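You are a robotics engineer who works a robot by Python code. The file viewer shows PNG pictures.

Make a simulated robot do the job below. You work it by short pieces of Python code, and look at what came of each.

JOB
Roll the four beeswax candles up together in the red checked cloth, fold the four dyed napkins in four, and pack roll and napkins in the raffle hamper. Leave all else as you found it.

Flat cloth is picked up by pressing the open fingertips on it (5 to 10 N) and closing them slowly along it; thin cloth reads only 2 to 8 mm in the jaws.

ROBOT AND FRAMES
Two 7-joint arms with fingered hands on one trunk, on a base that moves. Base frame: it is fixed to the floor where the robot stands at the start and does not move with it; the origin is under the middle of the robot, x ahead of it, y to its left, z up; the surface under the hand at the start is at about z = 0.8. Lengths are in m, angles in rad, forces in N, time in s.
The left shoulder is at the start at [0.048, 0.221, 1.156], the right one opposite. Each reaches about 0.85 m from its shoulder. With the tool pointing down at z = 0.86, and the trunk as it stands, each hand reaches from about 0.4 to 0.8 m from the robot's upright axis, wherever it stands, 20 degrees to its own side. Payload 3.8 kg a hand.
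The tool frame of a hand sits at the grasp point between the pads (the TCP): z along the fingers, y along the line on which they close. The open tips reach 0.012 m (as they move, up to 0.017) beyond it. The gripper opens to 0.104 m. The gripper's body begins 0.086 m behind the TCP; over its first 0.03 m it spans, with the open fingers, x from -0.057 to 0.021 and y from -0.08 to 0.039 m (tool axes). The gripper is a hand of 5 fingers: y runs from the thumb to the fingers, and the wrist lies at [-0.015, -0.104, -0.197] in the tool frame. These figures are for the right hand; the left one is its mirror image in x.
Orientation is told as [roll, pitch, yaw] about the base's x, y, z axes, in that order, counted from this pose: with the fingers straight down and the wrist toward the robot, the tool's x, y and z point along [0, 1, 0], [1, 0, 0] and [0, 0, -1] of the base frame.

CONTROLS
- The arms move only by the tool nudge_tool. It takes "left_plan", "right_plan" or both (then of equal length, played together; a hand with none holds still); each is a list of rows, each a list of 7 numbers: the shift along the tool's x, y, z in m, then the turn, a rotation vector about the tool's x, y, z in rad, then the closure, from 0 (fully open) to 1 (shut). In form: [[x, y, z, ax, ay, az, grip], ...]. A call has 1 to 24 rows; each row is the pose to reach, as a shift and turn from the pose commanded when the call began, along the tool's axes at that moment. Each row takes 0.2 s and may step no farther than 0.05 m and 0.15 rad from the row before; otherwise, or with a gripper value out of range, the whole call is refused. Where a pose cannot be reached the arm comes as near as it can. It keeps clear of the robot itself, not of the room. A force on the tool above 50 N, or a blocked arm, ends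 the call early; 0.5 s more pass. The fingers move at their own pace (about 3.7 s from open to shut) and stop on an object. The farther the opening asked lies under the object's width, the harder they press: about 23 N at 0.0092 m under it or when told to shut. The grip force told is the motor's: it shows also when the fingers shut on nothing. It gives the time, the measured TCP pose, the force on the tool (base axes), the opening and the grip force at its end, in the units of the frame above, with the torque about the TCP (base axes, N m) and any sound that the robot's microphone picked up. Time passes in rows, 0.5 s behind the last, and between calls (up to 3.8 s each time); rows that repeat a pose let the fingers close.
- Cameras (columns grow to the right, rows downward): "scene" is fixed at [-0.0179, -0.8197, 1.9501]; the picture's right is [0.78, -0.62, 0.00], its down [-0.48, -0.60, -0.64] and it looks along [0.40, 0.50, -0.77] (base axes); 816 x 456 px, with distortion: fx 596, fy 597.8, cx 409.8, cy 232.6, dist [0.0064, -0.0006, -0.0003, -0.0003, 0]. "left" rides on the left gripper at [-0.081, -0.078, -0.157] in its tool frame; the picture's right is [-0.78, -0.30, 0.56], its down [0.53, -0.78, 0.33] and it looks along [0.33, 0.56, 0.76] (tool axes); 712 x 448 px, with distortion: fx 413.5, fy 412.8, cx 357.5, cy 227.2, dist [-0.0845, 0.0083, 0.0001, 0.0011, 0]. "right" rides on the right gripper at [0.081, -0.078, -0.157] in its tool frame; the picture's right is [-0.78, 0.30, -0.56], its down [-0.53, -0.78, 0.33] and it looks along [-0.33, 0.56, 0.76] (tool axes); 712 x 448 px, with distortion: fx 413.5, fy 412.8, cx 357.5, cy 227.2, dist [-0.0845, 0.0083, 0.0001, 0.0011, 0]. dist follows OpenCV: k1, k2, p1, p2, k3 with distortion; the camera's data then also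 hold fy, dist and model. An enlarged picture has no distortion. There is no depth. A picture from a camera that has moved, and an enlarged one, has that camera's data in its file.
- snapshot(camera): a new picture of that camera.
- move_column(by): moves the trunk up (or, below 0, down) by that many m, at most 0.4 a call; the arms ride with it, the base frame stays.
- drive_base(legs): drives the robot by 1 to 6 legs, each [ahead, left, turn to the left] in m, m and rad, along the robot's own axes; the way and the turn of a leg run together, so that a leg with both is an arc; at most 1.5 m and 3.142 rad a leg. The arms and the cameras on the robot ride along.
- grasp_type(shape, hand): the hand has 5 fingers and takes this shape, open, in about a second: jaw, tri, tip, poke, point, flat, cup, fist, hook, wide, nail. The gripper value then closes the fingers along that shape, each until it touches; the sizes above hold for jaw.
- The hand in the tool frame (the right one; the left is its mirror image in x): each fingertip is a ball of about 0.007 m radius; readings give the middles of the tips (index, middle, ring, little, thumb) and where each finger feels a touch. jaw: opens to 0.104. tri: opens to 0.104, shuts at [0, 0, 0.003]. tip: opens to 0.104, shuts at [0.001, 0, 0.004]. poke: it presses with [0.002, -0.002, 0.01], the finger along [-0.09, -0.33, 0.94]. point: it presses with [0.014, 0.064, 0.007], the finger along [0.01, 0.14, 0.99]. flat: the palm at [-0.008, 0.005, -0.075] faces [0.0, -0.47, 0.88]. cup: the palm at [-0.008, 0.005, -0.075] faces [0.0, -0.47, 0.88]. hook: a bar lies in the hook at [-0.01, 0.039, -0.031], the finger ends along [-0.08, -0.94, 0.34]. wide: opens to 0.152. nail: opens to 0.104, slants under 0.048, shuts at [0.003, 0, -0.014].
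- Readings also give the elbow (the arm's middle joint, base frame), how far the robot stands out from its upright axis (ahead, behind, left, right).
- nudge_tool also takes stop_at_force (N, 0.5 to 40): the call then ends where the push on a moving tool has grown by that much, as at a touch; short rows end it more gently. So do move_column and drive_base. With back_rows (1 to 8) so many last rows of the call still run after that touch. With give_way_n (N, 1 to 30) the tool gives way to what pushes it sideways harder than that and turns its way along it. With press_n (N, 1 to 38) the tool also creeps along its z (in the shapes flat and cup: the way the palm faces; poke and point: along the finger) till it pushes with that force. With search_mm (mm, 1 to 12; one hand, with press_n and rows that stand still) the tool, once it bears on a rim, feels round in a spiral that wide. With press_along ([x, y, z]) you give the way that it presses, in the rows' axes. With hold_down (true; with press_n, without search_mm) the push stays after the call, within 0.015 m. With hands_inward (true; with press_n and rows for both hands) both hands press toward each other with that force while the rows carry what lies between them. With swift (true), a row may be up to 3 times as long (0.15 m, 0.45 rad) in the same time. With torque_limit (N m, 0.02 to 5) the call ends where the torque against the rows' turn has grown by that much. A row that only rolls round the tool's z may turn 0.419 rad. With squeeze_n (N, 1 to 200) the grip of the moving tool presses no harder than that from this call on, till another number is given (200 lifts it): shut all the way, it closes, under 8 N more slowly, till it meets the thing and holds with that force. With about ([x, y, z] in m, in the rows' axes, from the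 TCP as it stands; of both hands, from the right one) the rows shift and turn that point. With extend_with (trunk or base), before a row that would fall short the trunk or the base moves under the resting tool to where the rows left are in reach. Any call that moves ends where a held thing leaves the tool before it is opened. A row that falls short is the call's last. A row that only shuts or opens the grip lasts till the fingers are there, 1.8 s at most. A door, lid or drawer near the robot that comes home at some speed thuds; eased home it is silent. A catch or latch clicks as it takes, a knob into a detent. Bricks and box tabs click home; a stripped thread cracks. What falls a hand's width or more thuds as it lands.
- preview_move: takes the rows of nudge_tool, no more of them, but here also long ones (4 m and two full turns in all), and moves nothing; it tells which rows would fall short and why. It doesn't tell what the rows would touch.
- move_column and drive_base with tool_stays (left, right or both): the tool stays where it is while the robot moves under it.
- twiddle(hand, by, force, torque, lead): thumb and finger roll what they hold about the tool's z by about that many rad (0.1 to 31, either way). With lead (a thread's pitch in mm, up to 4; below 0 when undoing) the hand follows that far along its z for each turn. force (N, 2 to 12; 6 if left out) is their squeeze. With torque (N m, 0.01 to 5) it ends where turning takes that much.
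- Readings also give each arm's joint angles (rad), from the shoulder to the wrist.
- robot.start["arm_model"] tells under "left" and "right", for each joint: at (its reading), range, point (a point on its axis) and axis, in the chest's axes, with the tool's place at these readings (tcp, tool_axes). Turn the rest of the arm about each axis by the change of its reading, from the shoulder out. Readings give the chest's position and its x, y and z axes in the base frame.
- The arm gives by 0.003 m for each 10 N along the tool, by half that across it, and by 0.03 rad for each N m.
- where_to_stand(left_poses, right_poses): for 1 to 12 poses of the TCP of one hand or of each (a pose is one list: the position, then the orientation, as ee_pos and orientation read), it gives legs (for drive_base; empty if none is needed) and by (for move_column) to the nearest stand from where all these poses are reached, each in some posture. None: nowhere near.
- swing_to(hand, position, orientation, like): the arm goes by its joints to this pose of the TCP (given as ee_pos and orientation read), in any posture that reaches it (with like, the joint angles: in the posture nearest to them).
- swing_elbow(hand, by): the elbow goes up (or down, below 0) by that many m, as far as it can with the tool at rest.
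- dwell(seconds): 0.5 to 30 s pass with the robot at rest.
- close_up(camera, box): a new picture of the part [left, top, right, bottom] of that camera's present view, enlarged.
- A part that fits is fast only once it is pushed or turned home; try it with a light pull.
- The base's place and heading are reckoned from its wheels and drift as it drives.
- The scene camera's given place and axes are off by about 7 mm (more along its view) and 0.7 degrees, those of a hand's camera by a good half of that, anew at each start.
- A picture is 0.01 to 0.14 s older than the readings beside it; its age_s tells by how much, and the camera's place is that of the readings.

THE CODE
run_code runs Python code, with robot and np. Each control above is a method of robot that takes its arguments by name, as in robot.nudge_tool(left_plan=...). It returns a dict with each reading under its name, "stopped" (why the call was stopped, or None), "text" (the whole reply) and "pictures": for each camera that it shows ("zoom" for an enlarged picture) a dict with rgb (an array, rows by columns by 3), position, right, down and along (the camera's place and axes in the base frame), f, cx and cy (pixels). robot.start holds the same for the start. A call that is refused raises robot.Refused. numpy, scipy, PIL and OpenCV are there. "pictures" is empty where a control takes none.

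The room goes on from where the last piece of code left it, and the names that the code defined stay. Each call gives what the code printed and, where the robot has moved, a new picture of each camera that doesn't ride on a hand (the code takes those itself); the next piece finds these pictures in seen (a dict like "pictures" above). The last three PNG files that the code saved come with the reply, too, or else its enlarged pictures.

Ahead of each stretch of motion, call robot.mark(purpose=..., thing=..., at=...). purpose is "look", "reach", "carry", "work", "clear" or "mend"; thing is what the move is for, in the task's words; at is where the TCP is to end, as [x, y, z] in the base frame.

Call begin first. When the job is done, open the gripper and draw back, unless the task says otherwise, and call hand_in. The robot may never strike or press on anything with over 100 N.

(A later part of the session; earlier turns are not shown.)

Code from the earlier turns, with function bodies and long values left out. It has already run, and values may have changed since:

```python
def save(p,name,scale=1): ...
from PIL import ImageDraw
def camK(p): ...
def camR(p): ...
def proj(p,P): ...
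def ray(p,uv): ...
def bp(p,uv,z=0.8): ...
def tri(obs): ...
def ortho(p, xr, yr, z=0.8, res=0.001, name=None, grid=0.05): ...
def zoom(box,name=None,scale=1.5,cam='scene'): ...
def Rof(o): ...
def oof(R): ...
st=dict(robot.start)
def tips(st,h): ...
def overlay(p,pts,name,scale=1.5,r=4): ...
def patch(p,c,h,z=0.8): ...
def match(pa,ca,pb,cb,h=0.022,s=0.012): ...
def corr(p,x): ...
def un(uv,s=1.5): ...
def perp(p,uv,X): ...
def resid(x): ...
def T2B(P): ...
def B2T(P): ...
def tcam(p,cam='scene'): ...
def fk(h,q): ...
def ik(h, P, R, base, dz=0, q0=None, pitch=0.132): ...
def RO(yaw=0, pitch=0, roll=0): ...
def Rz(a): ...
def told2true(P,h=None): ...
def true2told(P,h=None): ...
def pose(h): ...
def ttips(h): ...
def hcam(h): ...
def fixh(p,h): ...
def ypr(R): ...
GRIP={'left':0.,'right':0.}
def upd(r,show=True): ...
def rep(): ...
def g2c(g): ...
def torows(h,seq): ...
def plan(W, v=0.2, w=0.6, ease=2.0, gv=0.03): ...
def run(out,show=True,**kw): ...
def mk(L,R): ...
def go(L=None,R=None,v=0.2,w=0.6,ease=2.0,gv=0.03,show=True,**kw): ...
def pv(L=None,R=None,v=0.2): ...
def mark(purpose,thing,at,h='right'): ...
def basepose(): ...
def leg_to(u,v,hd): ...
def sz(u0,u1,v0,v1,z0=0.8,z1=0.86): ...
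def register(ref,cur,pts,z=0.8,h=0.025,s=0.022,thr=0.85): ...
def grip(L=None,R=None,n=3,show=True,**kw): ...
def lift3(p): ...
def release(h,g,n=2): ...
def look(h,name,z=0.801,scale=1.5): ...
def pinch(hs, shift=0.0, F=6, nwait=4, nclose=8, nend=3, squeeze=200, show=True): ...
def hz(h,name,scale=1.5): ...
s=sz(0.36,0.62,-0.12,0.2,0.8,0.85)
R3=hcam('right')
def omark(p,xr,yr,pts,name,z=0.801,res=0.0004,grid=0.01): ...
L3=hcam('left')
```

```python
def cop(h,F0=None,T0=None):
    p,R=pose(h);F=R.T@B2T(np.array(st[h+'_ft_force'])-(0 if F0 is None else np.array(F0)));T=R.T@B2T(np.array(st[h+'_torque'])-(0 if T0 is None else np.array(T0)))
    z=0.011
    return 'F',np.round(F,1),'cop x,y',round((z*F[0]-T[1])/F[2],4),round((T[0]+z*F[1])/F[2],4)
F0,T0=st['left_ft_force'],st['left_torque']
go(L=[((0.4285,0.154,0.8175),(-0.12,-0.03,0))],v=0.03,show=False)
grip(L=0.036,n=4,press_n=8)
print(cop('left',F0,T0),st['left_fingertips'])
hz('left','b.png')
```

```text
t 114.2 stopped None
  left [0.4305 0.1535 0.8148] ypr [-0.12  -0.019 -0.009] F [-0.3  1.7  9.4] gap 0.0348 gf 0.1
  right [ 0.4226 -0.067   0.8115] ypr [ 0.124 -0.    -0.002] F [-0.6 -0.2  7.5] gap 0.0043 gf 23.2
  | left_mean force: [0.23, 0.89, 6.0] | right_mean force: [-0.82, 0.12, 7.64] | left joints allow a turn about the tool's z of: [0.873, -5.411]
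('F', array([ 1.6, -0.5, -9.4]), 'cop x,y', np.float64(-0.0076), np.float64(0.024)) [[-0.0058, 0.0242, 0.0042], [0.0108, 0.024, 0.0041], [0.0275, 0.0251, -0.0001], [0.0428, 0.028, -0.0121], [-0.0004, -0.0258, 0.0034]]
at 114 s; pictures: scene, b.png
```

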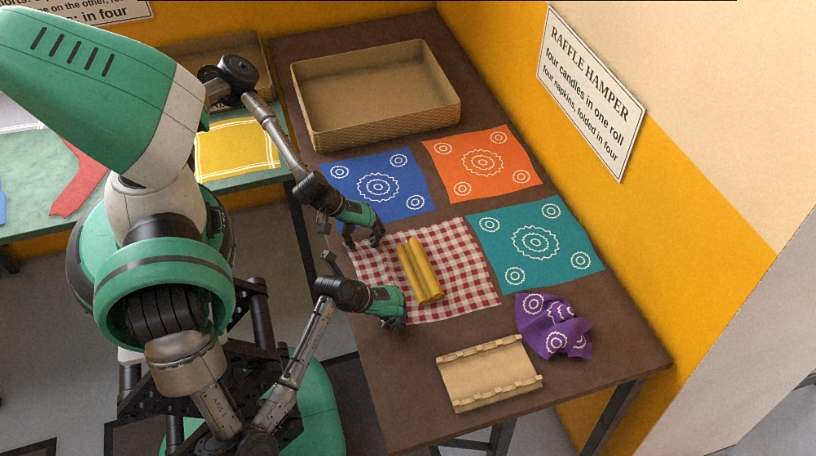

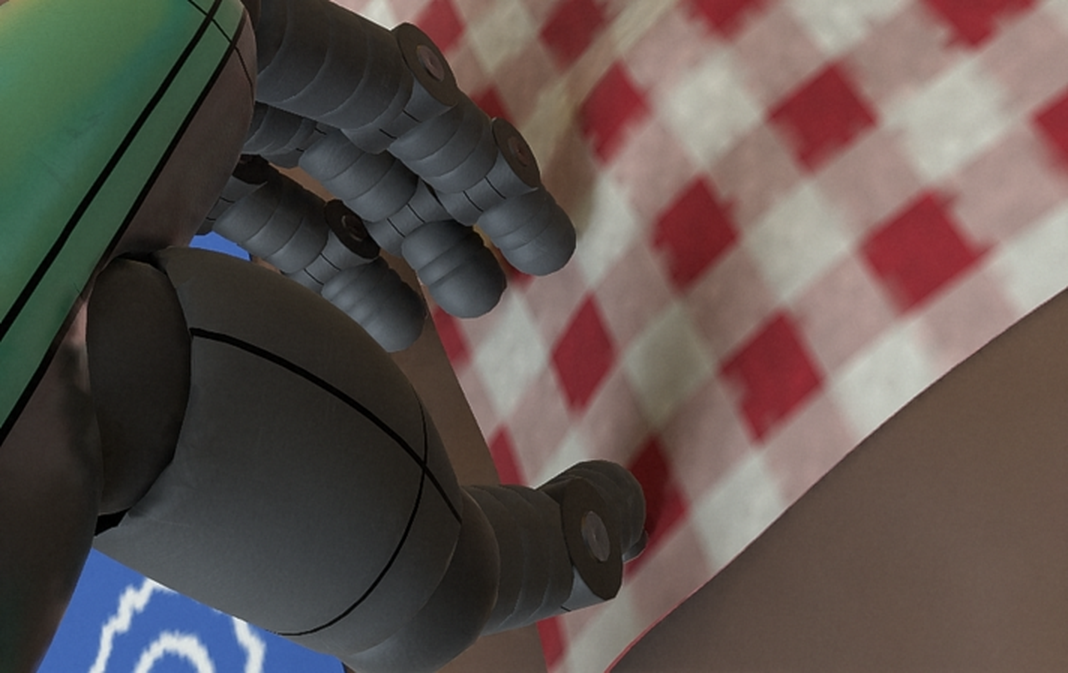

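```python
def tilt(h,a,F=8,n=3):
    # a>0: thumb down (pitch forward)
    R=pose(h)[1];ax=R.T@(-np.cross([0,0,1.],R[:,1]));ax/=np.linalg.norm(ax)
    rv=list(map(float,ax*a))
    return upd(robot.nudge_tool(**{h+'_plan':[[0,0,0,*rv,GRIP[h]]]*n},press_n=F))
tilt('left',0.024)
print(cop('left',F0,T0))
```

```text
t 115.0 stopped None
  left [0.4292 0.1531 0.8144] ypr [-0.122 -0.    -0.004] F [-1.3  0.5  7.7] gap 0.0362 gf 0.1
  right [ 0.4225 -0.0671  0.8115] ypr [ 0.124 -0.    -0.002] F [-0.4  0.3  7.3] gap 0.0043 gf 22.9
  | left_mean force: [-0.71, 0.88, 7.02] | right_mean force: [-0.51, 0.14, 7.43] | left joints allow a turn about the tool's z of: [0.873, -5.411]
('F', array([ 0.3, -1.1, -7.7]), 'cop x,y', np.float64(-0.0025), np.float64(0.0115))
at 115 s; pictures: scene
```

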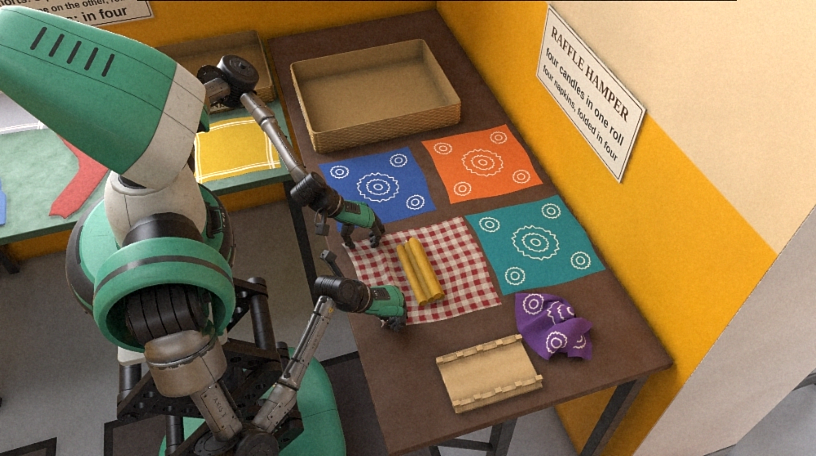

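```python
def pinch(hs,shift=0.0,F=8,nwait=4,nclose=6,nend=3,squeeze=200,show=True):
    a={}
    for h in hs:
        c0=GRIP[h];sh=shift[h] if isinstance(shift,dict) else shift
        a[h+'_plan']=[[0,0,0,0,0,0,c0]]*nwait+[[0,sh*k/nclose,0,0,0,0,1.] for k in range(1,nclose+1)]+[[0,sh,0,0,0,0,1.]]*nend
        GRIP[h]=1.
    return upd(robot.nudge_tool(**a,press_n=F,squeeze_n=squeeze),show)
r=pinch(('left',),shift=0.006,nwait=0)
print(cop('left',F0,T0),st['left_fingertips'])
hz('left','a.png')
s=sz(0.36,0.62,-0.12,0.2,0.8,0.85);save(s,'c.png',1.5)
```

```text
t 117.3 stopped None
  left [0.4366 0.1534 0.8155] ypr [-0.12  -0.003 -0.002] F [0.3 0.7 8. ] gap 0.0 gf 23.3
  right [ 0.4226 -0.067   0.8115] ypr [ 0.124 -0.    -0.002] F [-0.6 -0.6  6.9] gap 0.0043 gf 23.5
  | left_mean force: [0.67, 0.05, 9.18] | right_mean force: [-0.58, 0.32, 7.45] | left joints allow a turn about the tool's z of: [0.873, -5.411]
('F', array([ 0.8,  0.4, -8. ]), 'cop x,y', np.float64(-0.0074), np.float64(-0.0127)) [[-0.0063, 0.0057, 0.0048], [0.0124, -0.0034, 0.0025], [0.0272, 0.0001, 0.0006], [0.0427, 0.0024, -0.0116], [0.0001, -0.0067, 0.0048]]
at 118 s; pictures: scene, a.png, c.png
```

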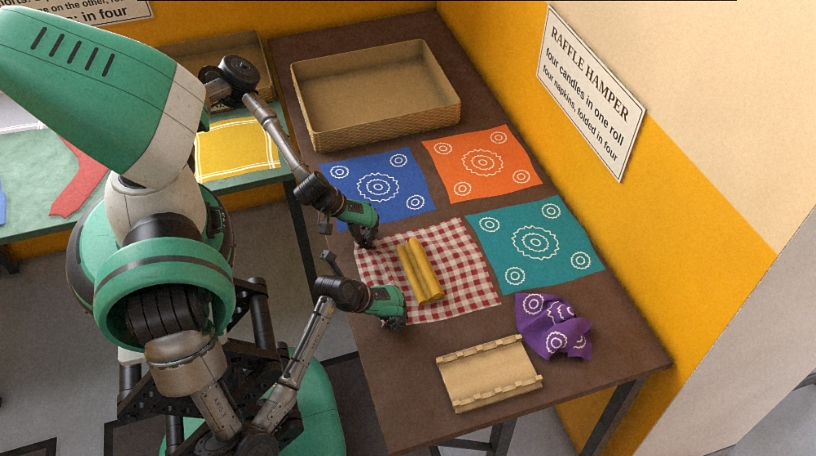

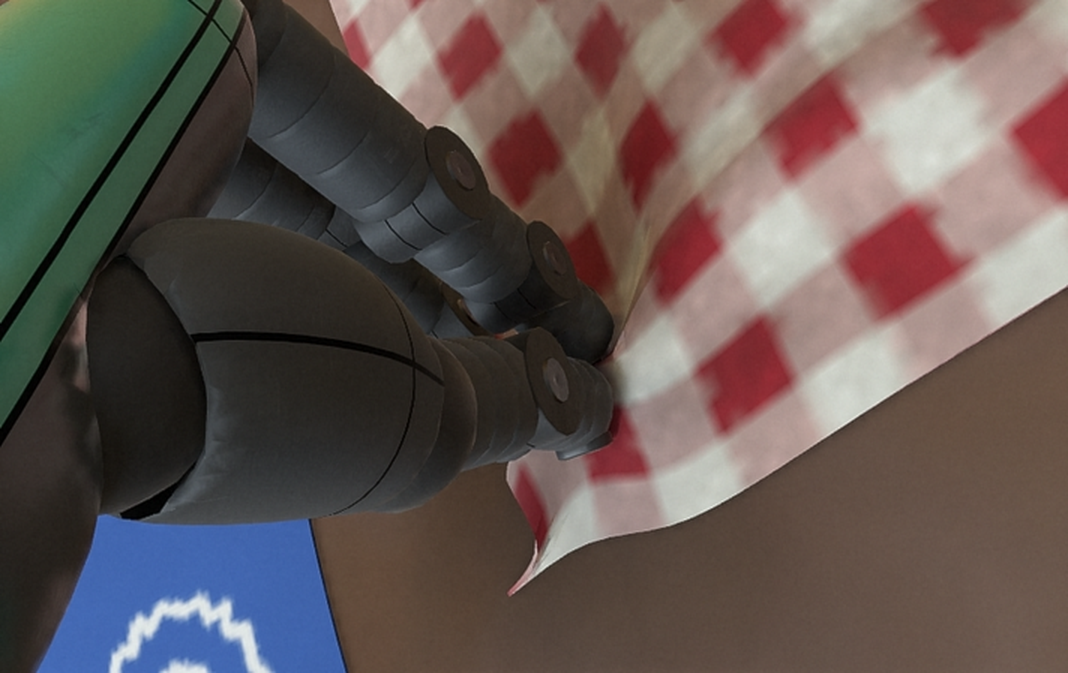

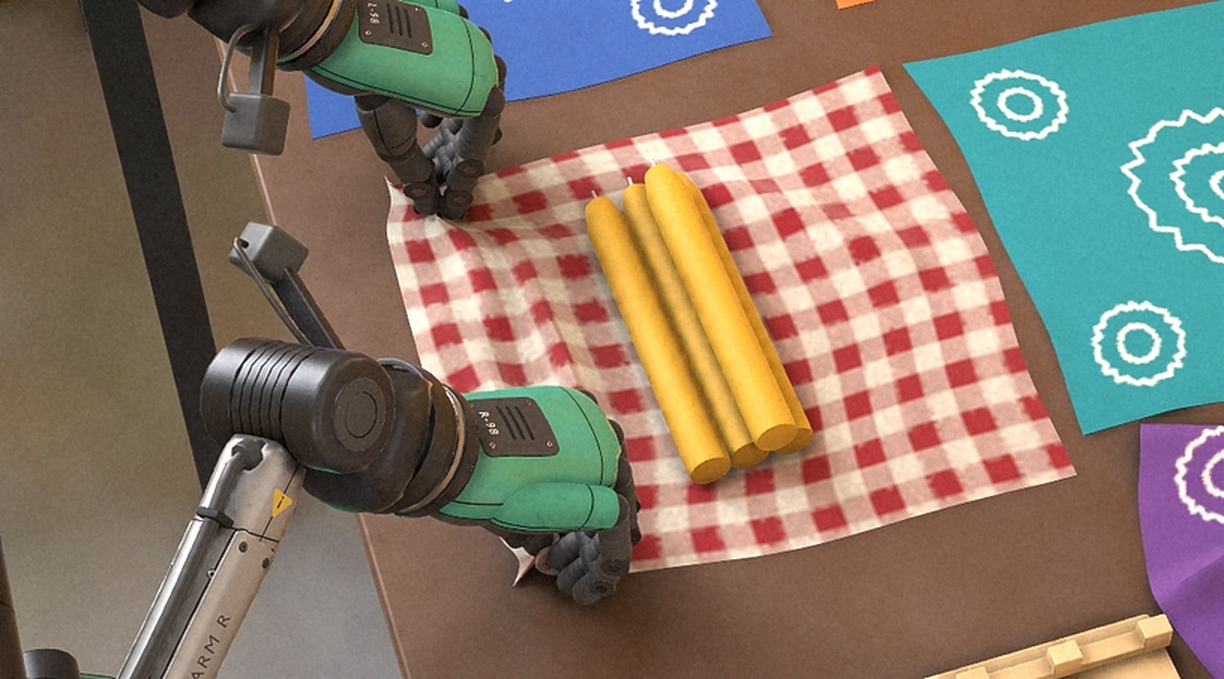

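```python
mark('work','red checked cloth',(0.57,-0.07,0.84))
def sym(pts,vl,vr,yl,yr,dl=0.0,dr=0.0):
    return [((u+dl,vl,z+0.002),(yl,p,0)) for u,z,p in pts],[((u+dr,vr,z),(yr,p,0)) for u,z,p in pts]
Lw,Rw=sym([(0.436,0.83,0),(0.452,0.857,-0.05),(0.485,0.878,-0.15),(0.52,0.882,-0.28),(0.555,0.866,-0.4),(0.572,0.842,-0.45)],0.154,-0.068,-0.12,0.12,0.003,-0.004)
pv(Lw,Rw)
go(Lw[:3],Rw[:3],v=0.07)
hz('left','a.png');hz('right','b.png')
s=sz(0.36,0.62,-0.12,0.2,0.8,0.88);save(s,'c.png',1.5)
```

```text
7 rows; every row is in reach
left fingertips at the last pose, as now bent (base frame): [[0.594, -0.059, 0.833], [0.595, -0.039, 0.841], [0.607, -0.028, 0.838], [0.621, -0.017, 0.849], [0.588, -0.048, 0.838]]
right fingertips at the last pose, as now bent (base frame): [[0.519, -0.257, 0.827], [0.513, -0.274, 0.831], [0.508, -0.288, 0.834], [0.511, -0.305, 0.844], [0.511, -0.26, 0.837]]
t 119.8 stopped None
  left [0.4868 0.1541 0.8758] ypr [-0.119 -0.155 -0.005] F [-0.3  0.1  0.1] gap 0.0 gf 3.7
  right [ 0.4816 -0.0683  0.8751] ypr [ 0.116 -0.153 -0.002] F [-0.   0.3 -0.3] gap 0.0037 gf 22.9
  | left joints allow a turn about the tool's z of: [0.698, -5.411] | right joints allow a turn about the tool's z of: [0.698, -3.665]
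at 120 s; pictures: scene, a.png, b.png, c.png
```

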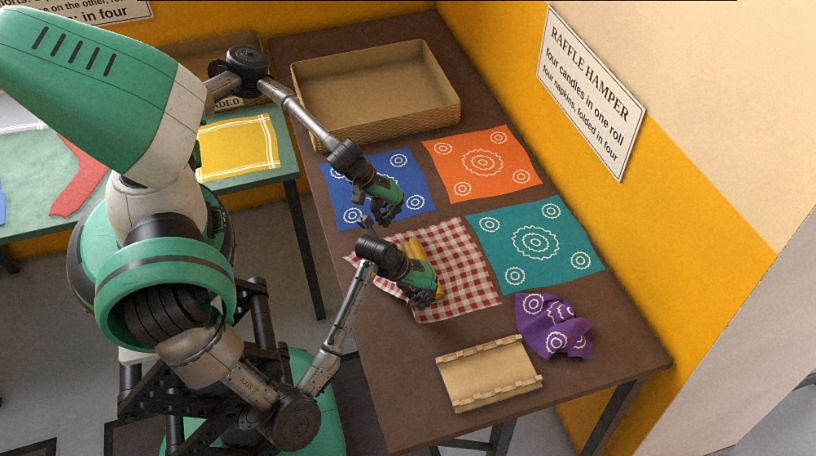

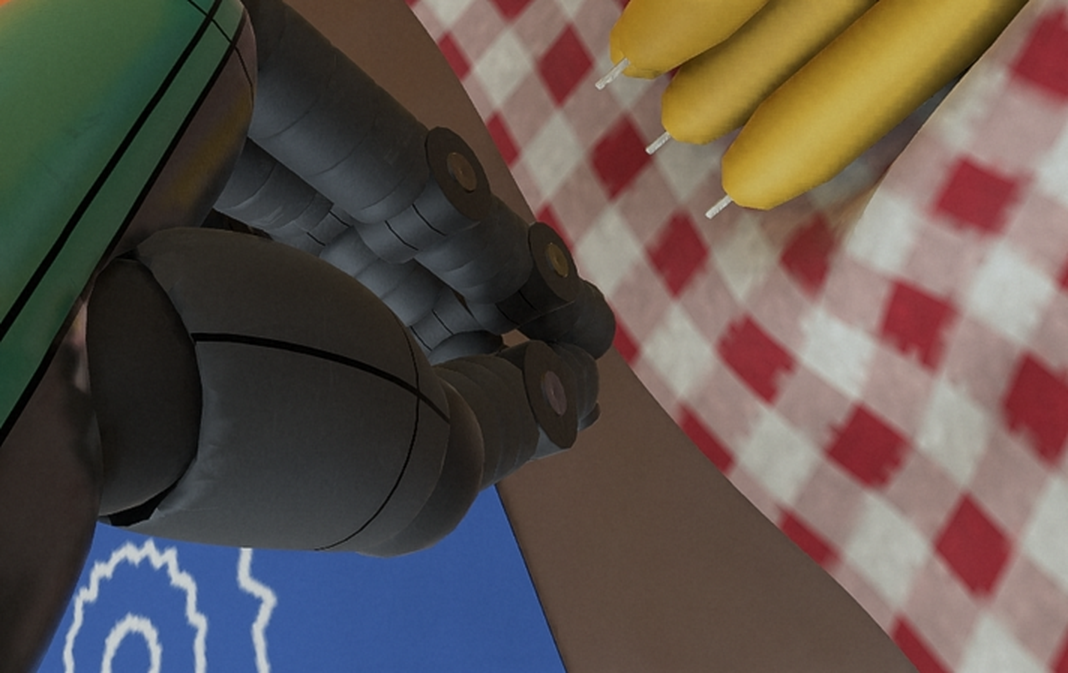

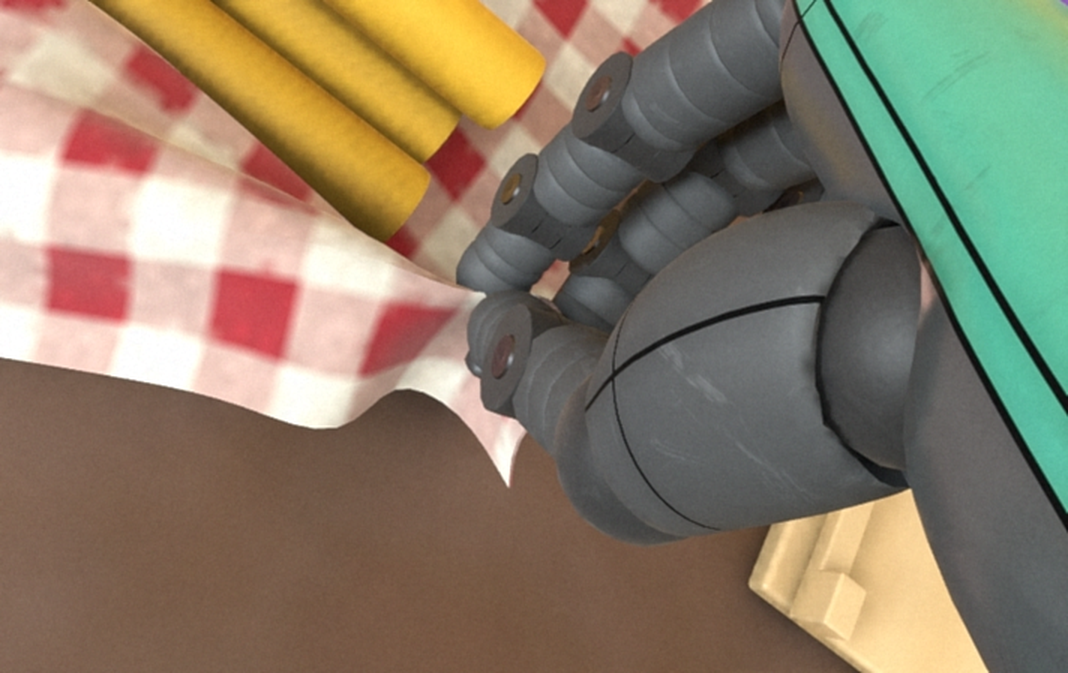

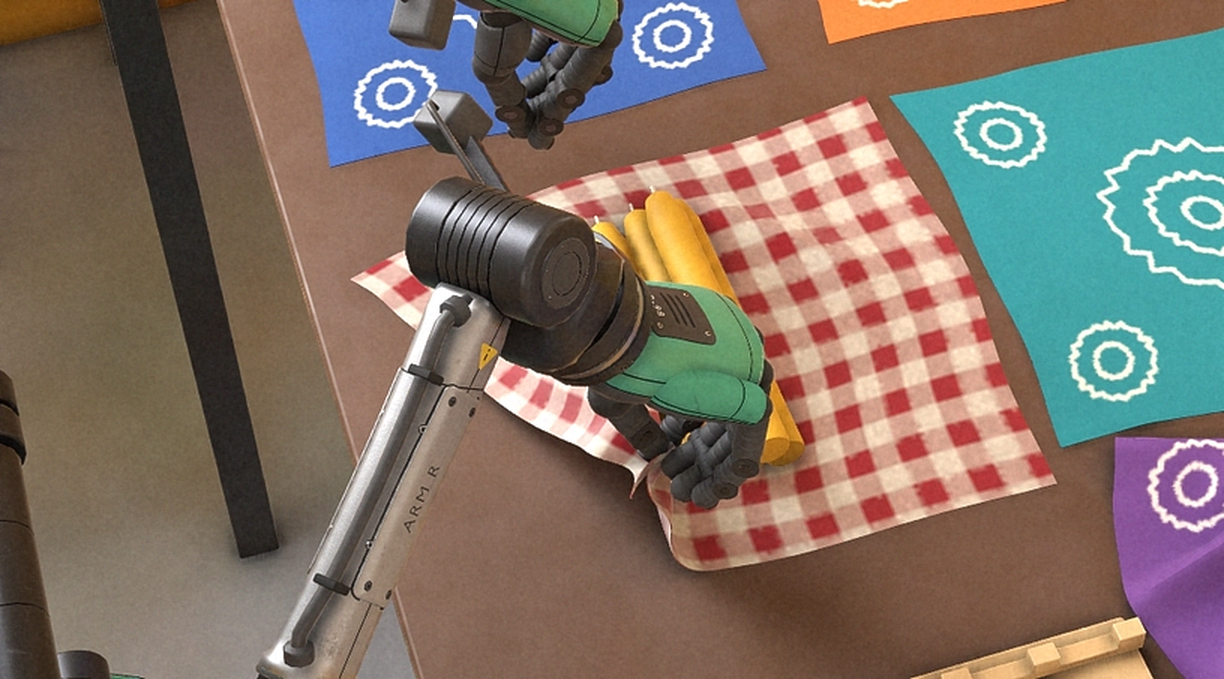

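```python
print(bp(s,un((352,279)),0.801))
L3=hcam('left');R3=hcam('right')
omark(L3,(0.34,0.62),(-0.08,0.24),ttips('left'),'a.png',res=0.0004,grid=0.02);save(L3,'b.png',1.5);save(R3,'c.png',1.5)
print(st['left_fingertips'],st['right_fingertips'])
```

```text
[0.3758 0.138  0.801 ]
[[-0.0058, 0.0054, 0.006], [0.0113, -0.0005, 0.0011], [0.0272, 0.0028, 0.0003], [0.042, 0.0065, -0.0117], [-0.0005, -0.0028, 0.0017]] [[0.0066, 0.0108, 0.0037], [-0.0117, 0.0061, 0.002], [-0.0271, 0.0031, -0.0002], [-0.043, 0.0051, -0.0124], [-0.0001, -0.0013, -0.0013]]
at 120 s; pictures: a.png, b.png, c.png
```

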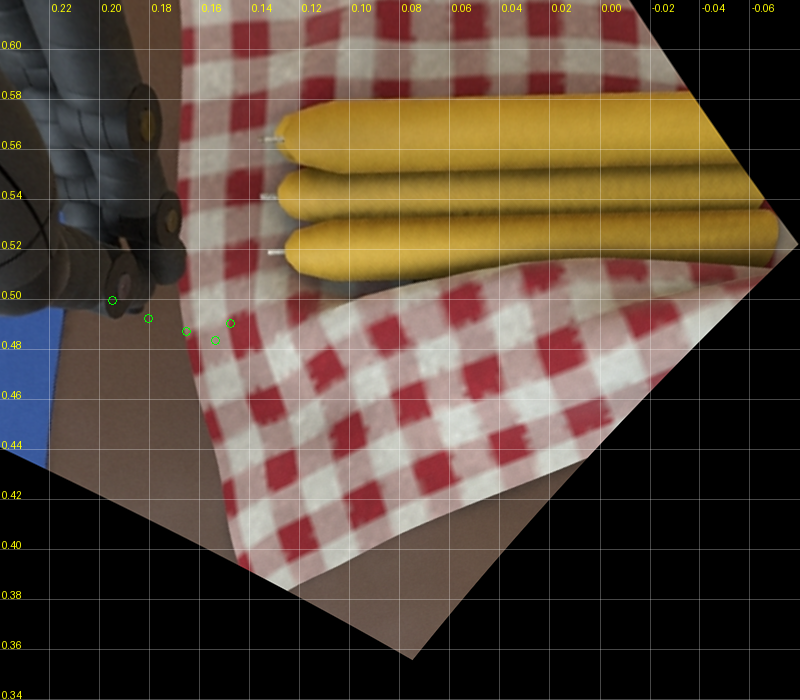

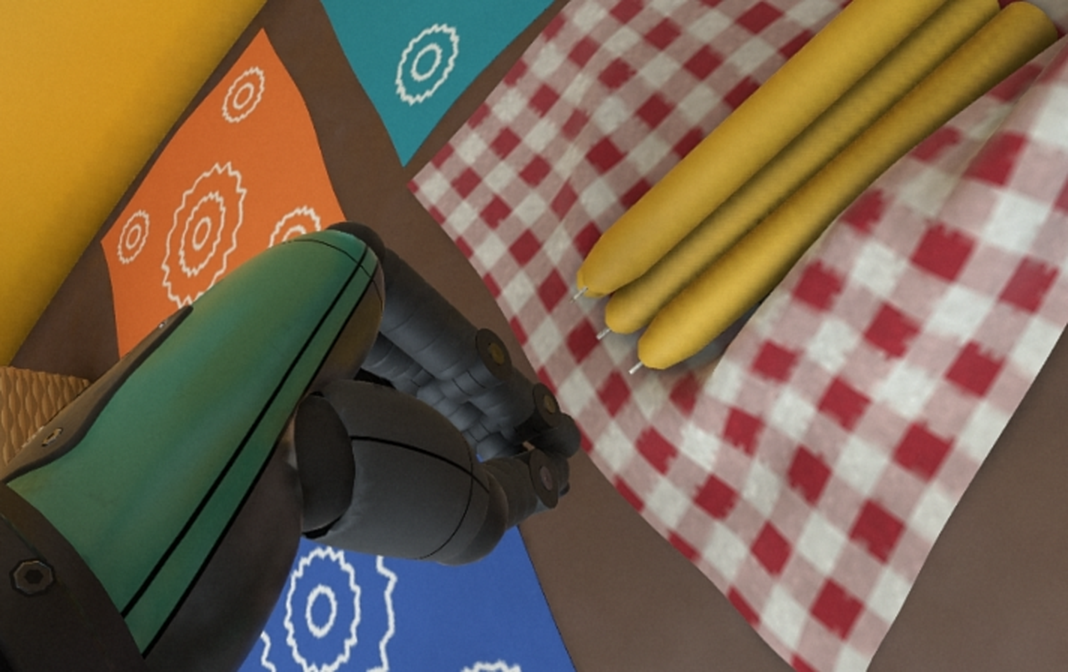

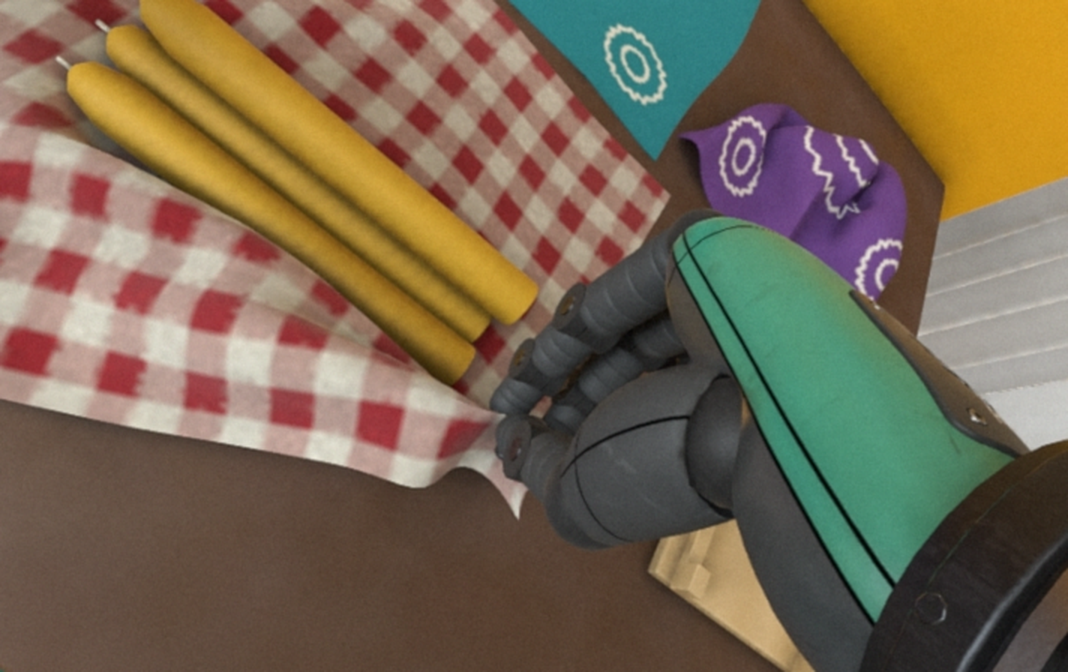

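```python
mark('mend','red checked cloth',(0.425,0.125,0.815),'left')
go(L=[((0.445,0.135,0.855),(-0.05,-0.04,0),0.03),((0.4265,0.124,0.826),(0.0,0.005,0),0.05)],v=0.1,gv=0.026)
L3=hcam('left');omark(L3,(0.34,0.56),(0.0,0.24),ttips('left'),'a.png',res=0.0003,grid=0.02)
hz('left','b.png');print(st['left_fingertips'])
F0,T0=st['left_ft_force'],st['left_torque']
```

```text
t 122.8 stopped None
  left [0.4263 0.1235 0.8256] ypr [-0.002  0.005  0.   ] F [-0.3  0.1  0.3] gap 0.0485 gf 0.0
  right [ 0.4816 -0.0685  0.875 ] ypr [ 0.116 -0.153 -0.002] F [-0.2  0.2 -0.5] gap 0.0037 gf 23.3
  | left joints allow a turn about the tool's z of: [1.047, -5.236]
[[-0.0061, 0.0313, 0.0039], [0.0109, 0.0324, 0.0041], [0.0283, 0.0322, 0.0007], [0.043, 0.0336, -0.0119], [-0.0003, -0.0323, 0.003]]
at 123 s; pictures: scene, a.png, b.png
```

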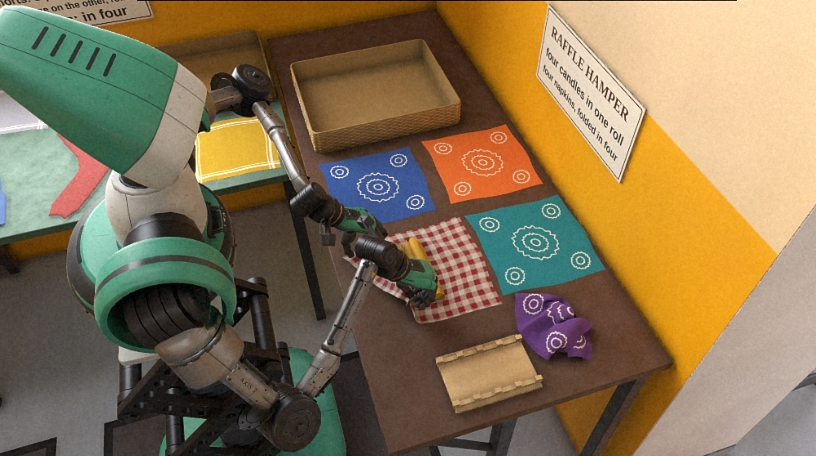

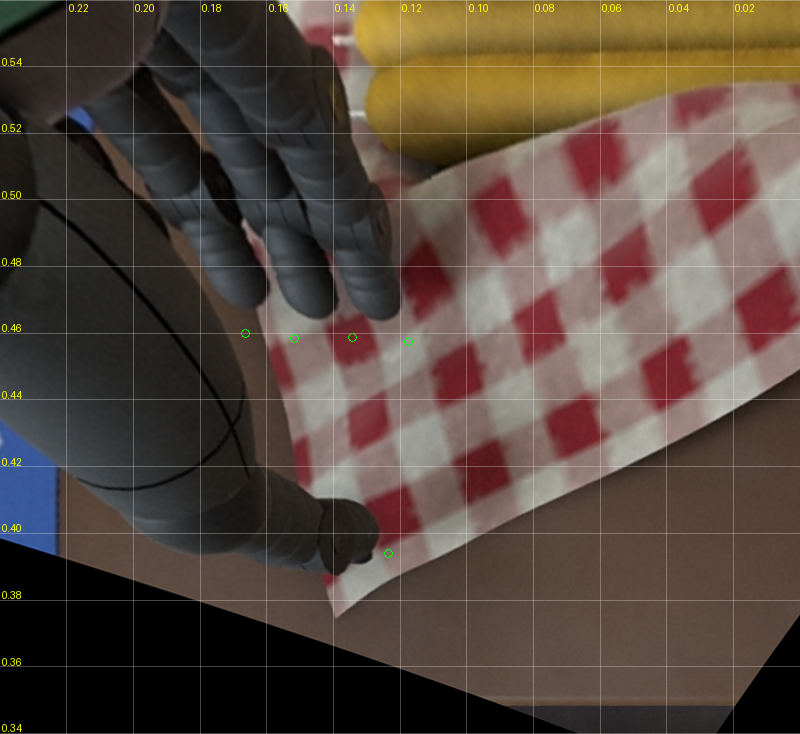

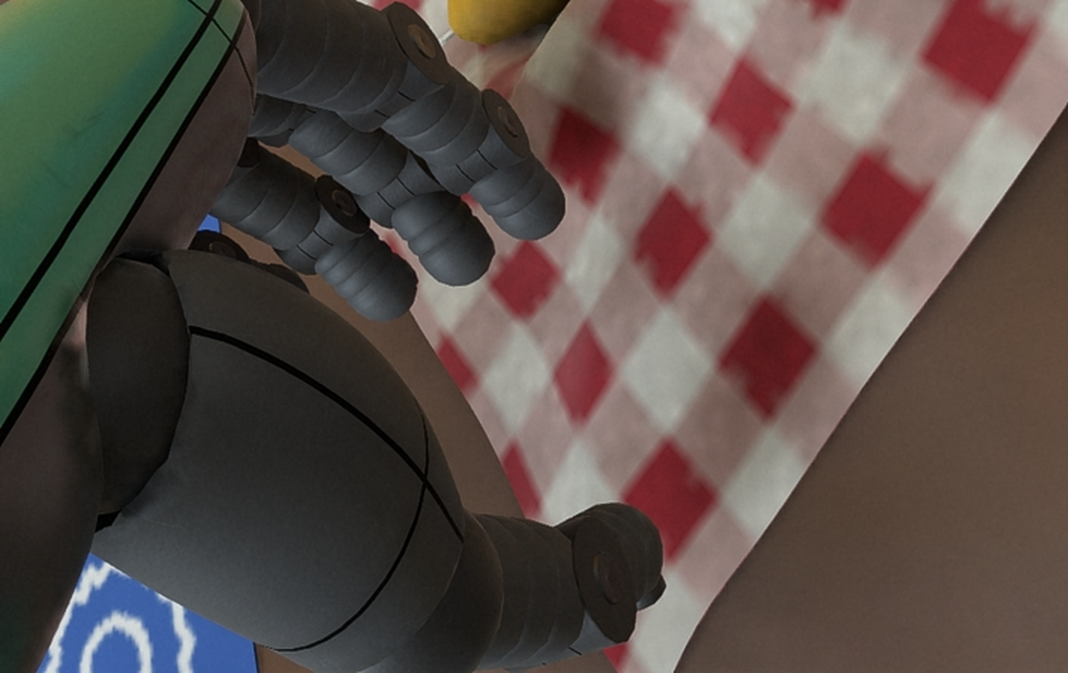

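```python
def slowclose(hs,g1,shift=0.0,F=8,nwait=3,step=0.0035,rep_=1,nend=0,show=True):
    a={};g0=max((1-GRIP[h])*0.104 for h in hs);n=max(1,int((g0-g1)/step))
    for h in hs:
        c0=GRIP[h];c1=g2c(g1);sh=shift[h] if isinstance(shift,dict) else shift
        rows=[[0,0,0,0,0,0,c0]]*nwait
        for k in range(1,n+1):
            for j in range(rep_): rows=rows+[[0,sh*(k-1+(j+1)/rep_)/n,0,0,0,0,c0+(c1-c0)*k/n]]
        a[h+'_plan']=rows+[rows[-1]]*nend;GRIP[h]=c1
    return upd(robot.nudge_tool(**a,press_n=F,squeeze_n=200),show)
go(L=[((0.4265,0.125,0.8165),(0.0,0.005,0))],v=0.03,show=False)
slowclose(('left',),0.02,shift=0.012,rep_=2)
print(cop('left',F0,T0),st['left_fingertips'])
hz('left','b.png')
```

```text
t 129.2 stopped None
  left [0.4398 0.1245 0.8138] ypr [-0.002  0.01   0.   ] F [-0.4  0.9  8.9] gap 0.0195 gf 0.1
  right [ 0.4812 -0.0686  0.8752] ypr [ 0.116 -0.152 -0.002] F [-0.3  0.4 -0.5] gap 0.0037 gf 22.4
  | left_touch: [-, -, -, -, [-0.0032, -0.0193, 0.0121]] | left joints allow a turn about the tool's z of: [1.047, -5.236]
('F', array([ 0.8, -0.1, -8.6]), 'cop x,y', np.float64(-0.0022), np.float64(0.0068)) [[-0.0061, 0.015, 0.0032], [0.0107, 0.0162, 0.0048], [0.0271, 0.0182, 0.001], [0.043, 0.0197, -0.0118], [-0.0008, -0.0149, 0.0026]]
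at 129 s; pictures: scene, b.png
```

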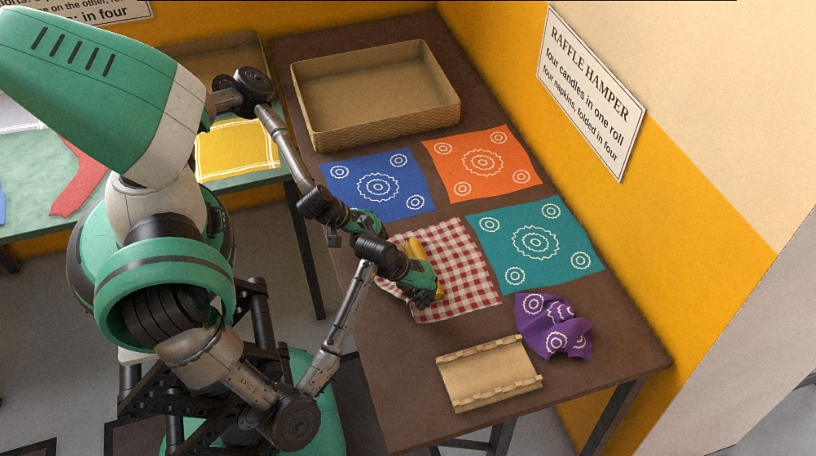

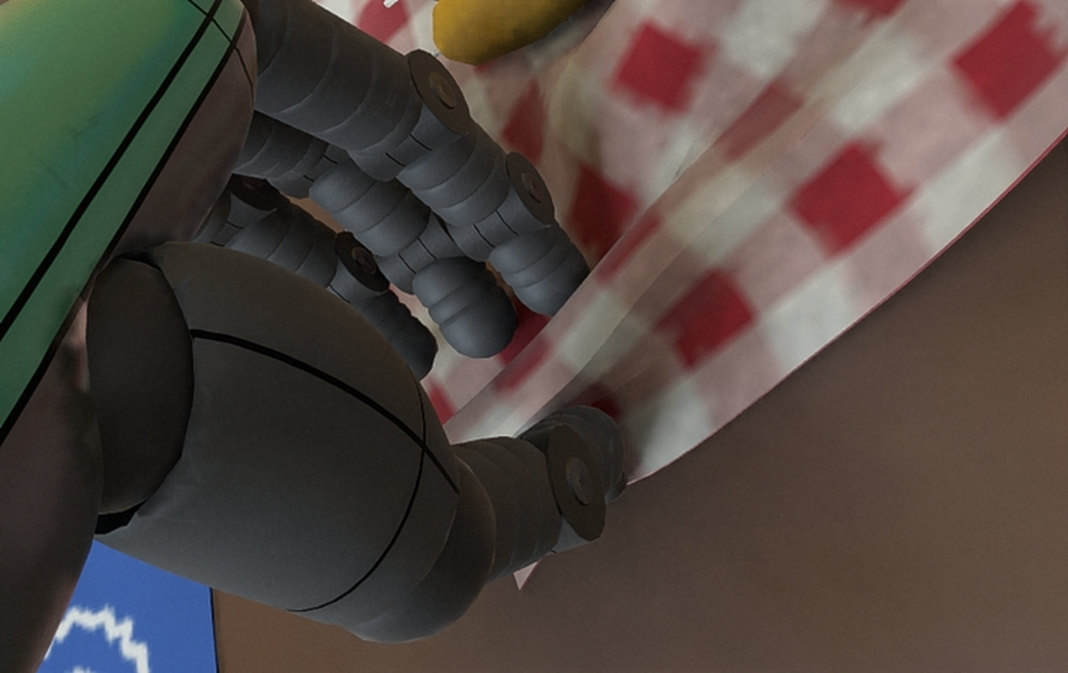

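```python
slowclose(('left',),0.0,shift=0.006,nwait=0,step=0.0045,rep_=2,nend=2)
print(cop('left',F0,T0),st['left_fingertips'])
hz('left','b.png')
```

```text
t 132.1 stopped None
  left [0.4451 0.1236 0.814 ] ypr [-0.001  0.011 -0.004] F [-1.9 -0.4  8.8] gap 0.0055 gf 22.6
  right [ 0.4809 -0.0688  0.8752] ypr [ 0.116 -0.152 -0.002] F [-0.3  0.2 -0.5] gap 0.0037 gf 22.9
  | left_mean force: [-1.5, 0.76, 8.28] | right_mean force: [-0.06, 0.35, -0.33] | left joints allow a turn about the tool's z of: [1.047, -5.236]
('F', array([-0.5, -1.5, -8.5]), 'cop x,y', np.float64(-0.007), np.float64(0.0049)) [[-0.0047, 0.0099, 0.0039], [0.0107, 0.009, 0.003], [0.0268, 0.0039, 0.0005], [0.0416, 0.0061, -0.012], [-0.0001, -0.0039, -0.0007]]
at 132 s; pictures: scene, b.png
```

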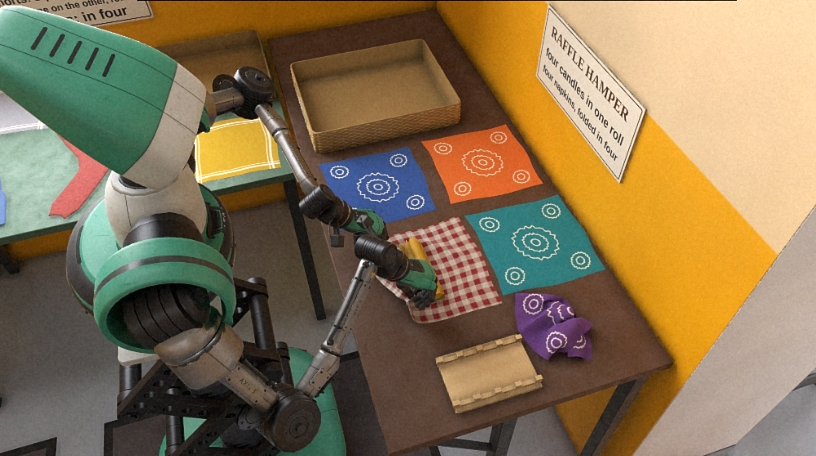

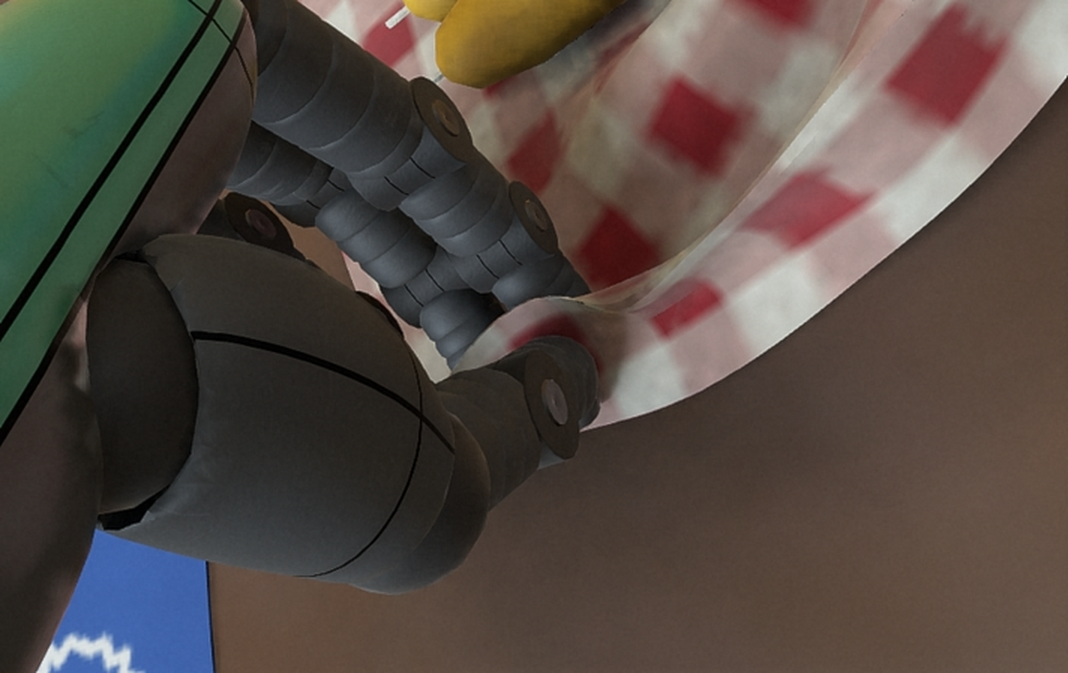

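```python
mark('work','red checked cloth',(0.565,-0.07,0.845))
Lw=[((0.455,0.132,0.84),(-0.04,-0.04,0)),((0.49,0.148,0.868),(-0.1,-0.17,0)),((0.525,0.15,0.874),(-0.12,-0.32,0)),((0.555,0.15,0.858),(-0.12,-0.48,0))]
Rw=[((0.483,-0.069,0.876),(0.12,-0.16,0)),((0.493,-0.07,0.878),(0.12,-0.2,0)),((0.525,-0.07,0.88),(0.12,-0.32,0)),((0.558,-0.07,0.86),(0.12,-0.48,0))]
go(Lw,Rw,v=0.06)
L3=hcam('left');R3=hcam('right');save(L3,'a.png',1.5);save(R3,'b.png',1.5)
s=sz(0.42,0.68,-0.12,0.2,0.8,0.88);save(s,'c.png',1.5)
```

```text
t 135.3 stopped None
  left [0.555  0.1513 0.8538] ypr [-0.119 -0.489  0.002] F [-0.7 -0.7  0.3] gap 0.005 gf 22.7
  right [ 0.5585 -0.069   0.8596] ypr [ 0.122 -0.483 -0.002] F [-0.3  0.7 -0.4] gap 0.0037 gf 23.4
  | left joints allow a turn about the tool's z of: [0.349, -1.571] | right joints allow a turn about the tool's z of: [0.873, -1.396]
at 135 s; pictures: scene, a.png, b.png, c.png
```

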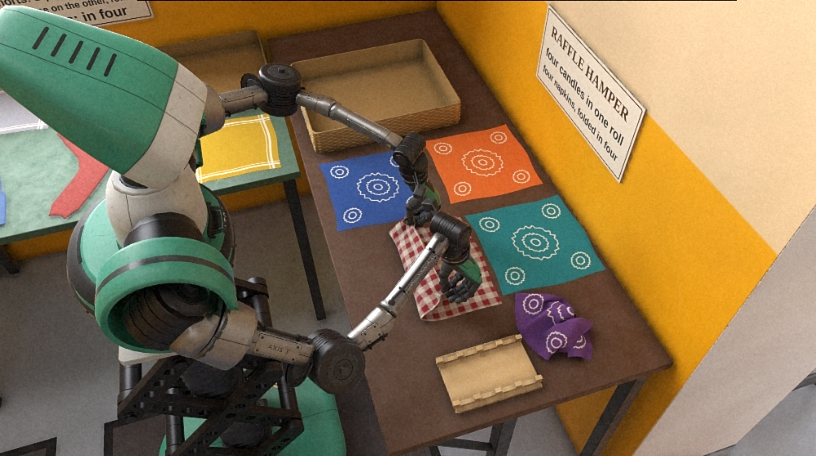

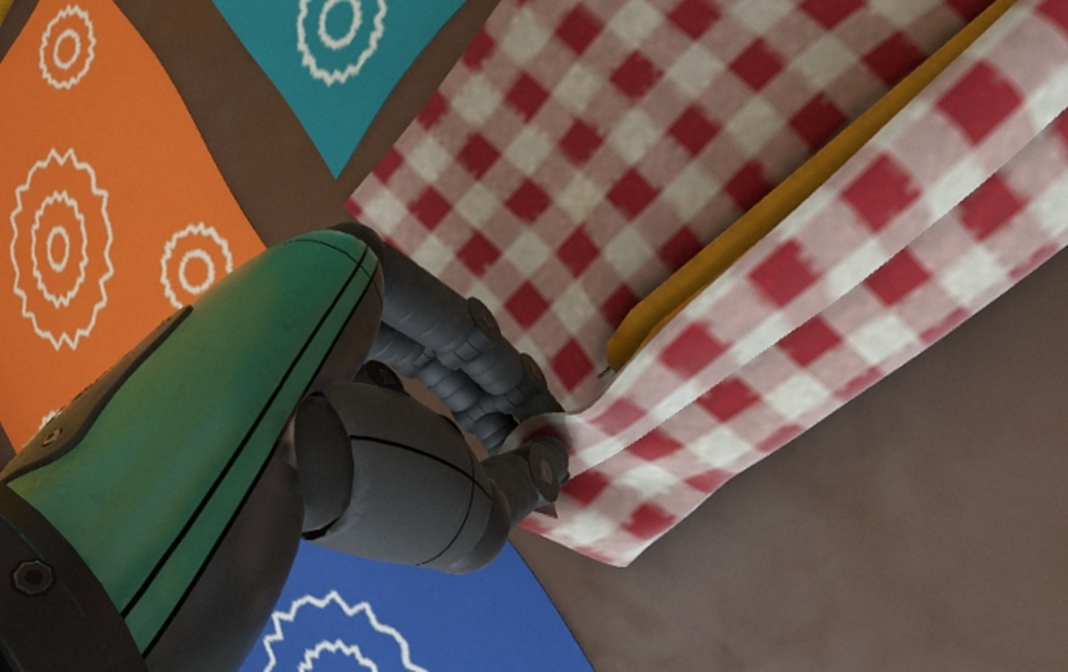

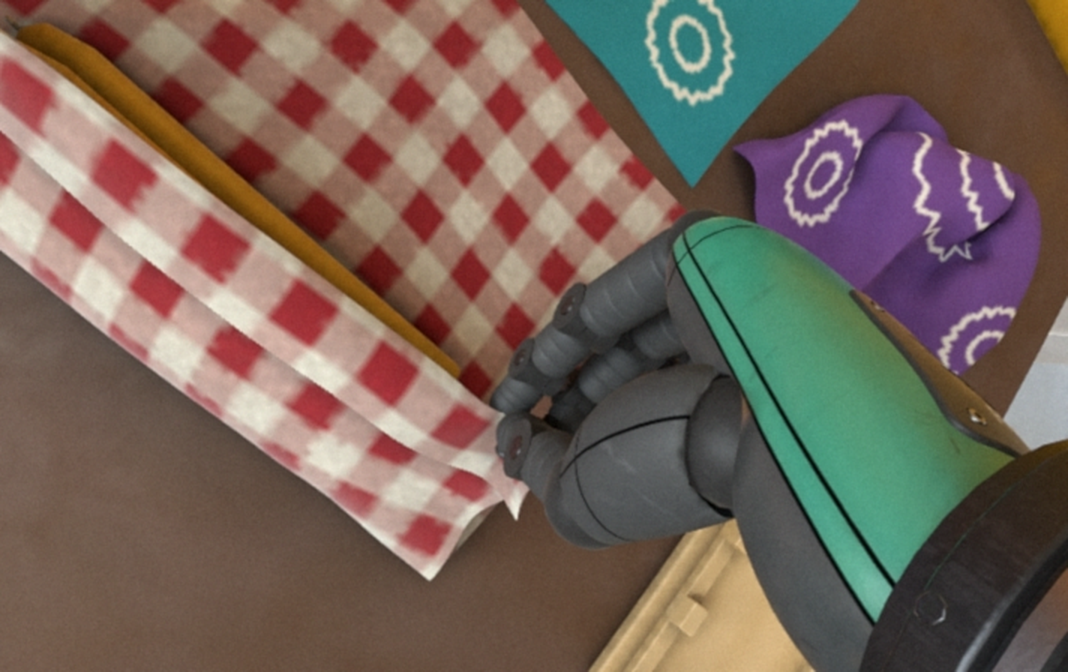

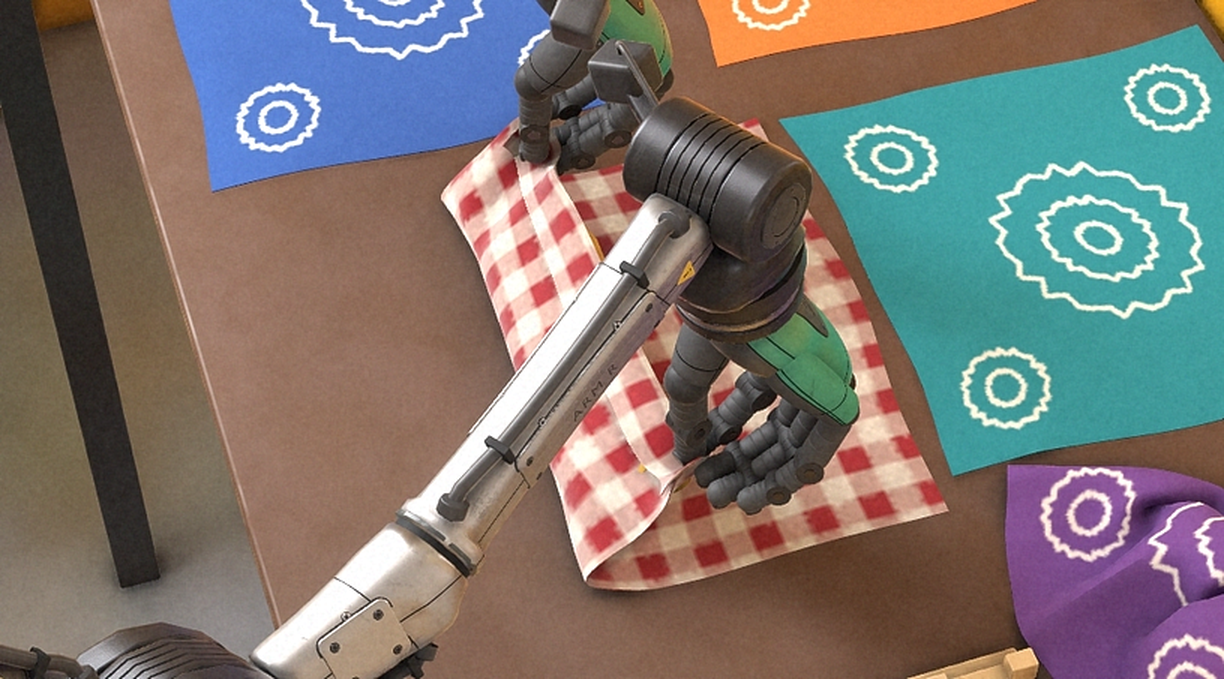

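```python
print(bp(s,un((586,580)),0.812),bp(s,un((442,197)),0.815))
Lw=[((0.575,0.15,0.848),(-0.12,-0.5,0)),((0.587,0.15,0.834),(-0.12,-0.5,0))]
Rw=[((0.578,-0.069,0.85),(0.12,-0.5,0)),((0.59,-0.069,0.832),(0.12,-0.5,0))]
pv(Lw,Rw)
go(Lw,Rw,v=0.035)
L3=hcam('left');R3=hcam('right');save(L3,'a.png',1.5);save(R3,'b.png',1.5)
s=sz(0.46,0.68,-0.12,0.2,0.8,0.86);save(s,'c.png',1.5)
```

```text
[ 0.5011 -0.0941  0.812 ] [0.5024 0.1649 0.815 ]
3 rows; every row is in reach
left fingertips at the last pose, as now bent (base frame): [[0.612, -0.066, 0.825], [0.617, -0.052, 0.827], [0.622, -0.037, 0.832], [0.635, -0.027, 0.842], [0.604, -0.059, 0.835]]
right fingertips at the last pose, as now bent (base frame): [[0.54, -0.265, 0.82], [0.533, -0.282, 0.824], [0.528, -0.296, 0.827], [0.531, -0.313, 0.837], [0.532, -0.268, 0.83]]
t 137.3 stopped None
  left [0.5868 0.1499 0.834 ] ypr [-0.118 -0.496  0.002] F [-0.9 -1.5  2.2] gap 0.0047 gf 23.4
  right [ 0.5908 -0.069   0.8322] ypr [ 0.124 -0.491  0.002] F [-0.5  1.6  0.2] gap 0.0035 gf 22.4
  | left joints allow a turn about the tool's z of: [0.349, -1.222] | right joints allow a turn about the tool's z of: [1.047, -1.047]
at 137 s; pictures: scene, a.png, b.png, c.png
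```

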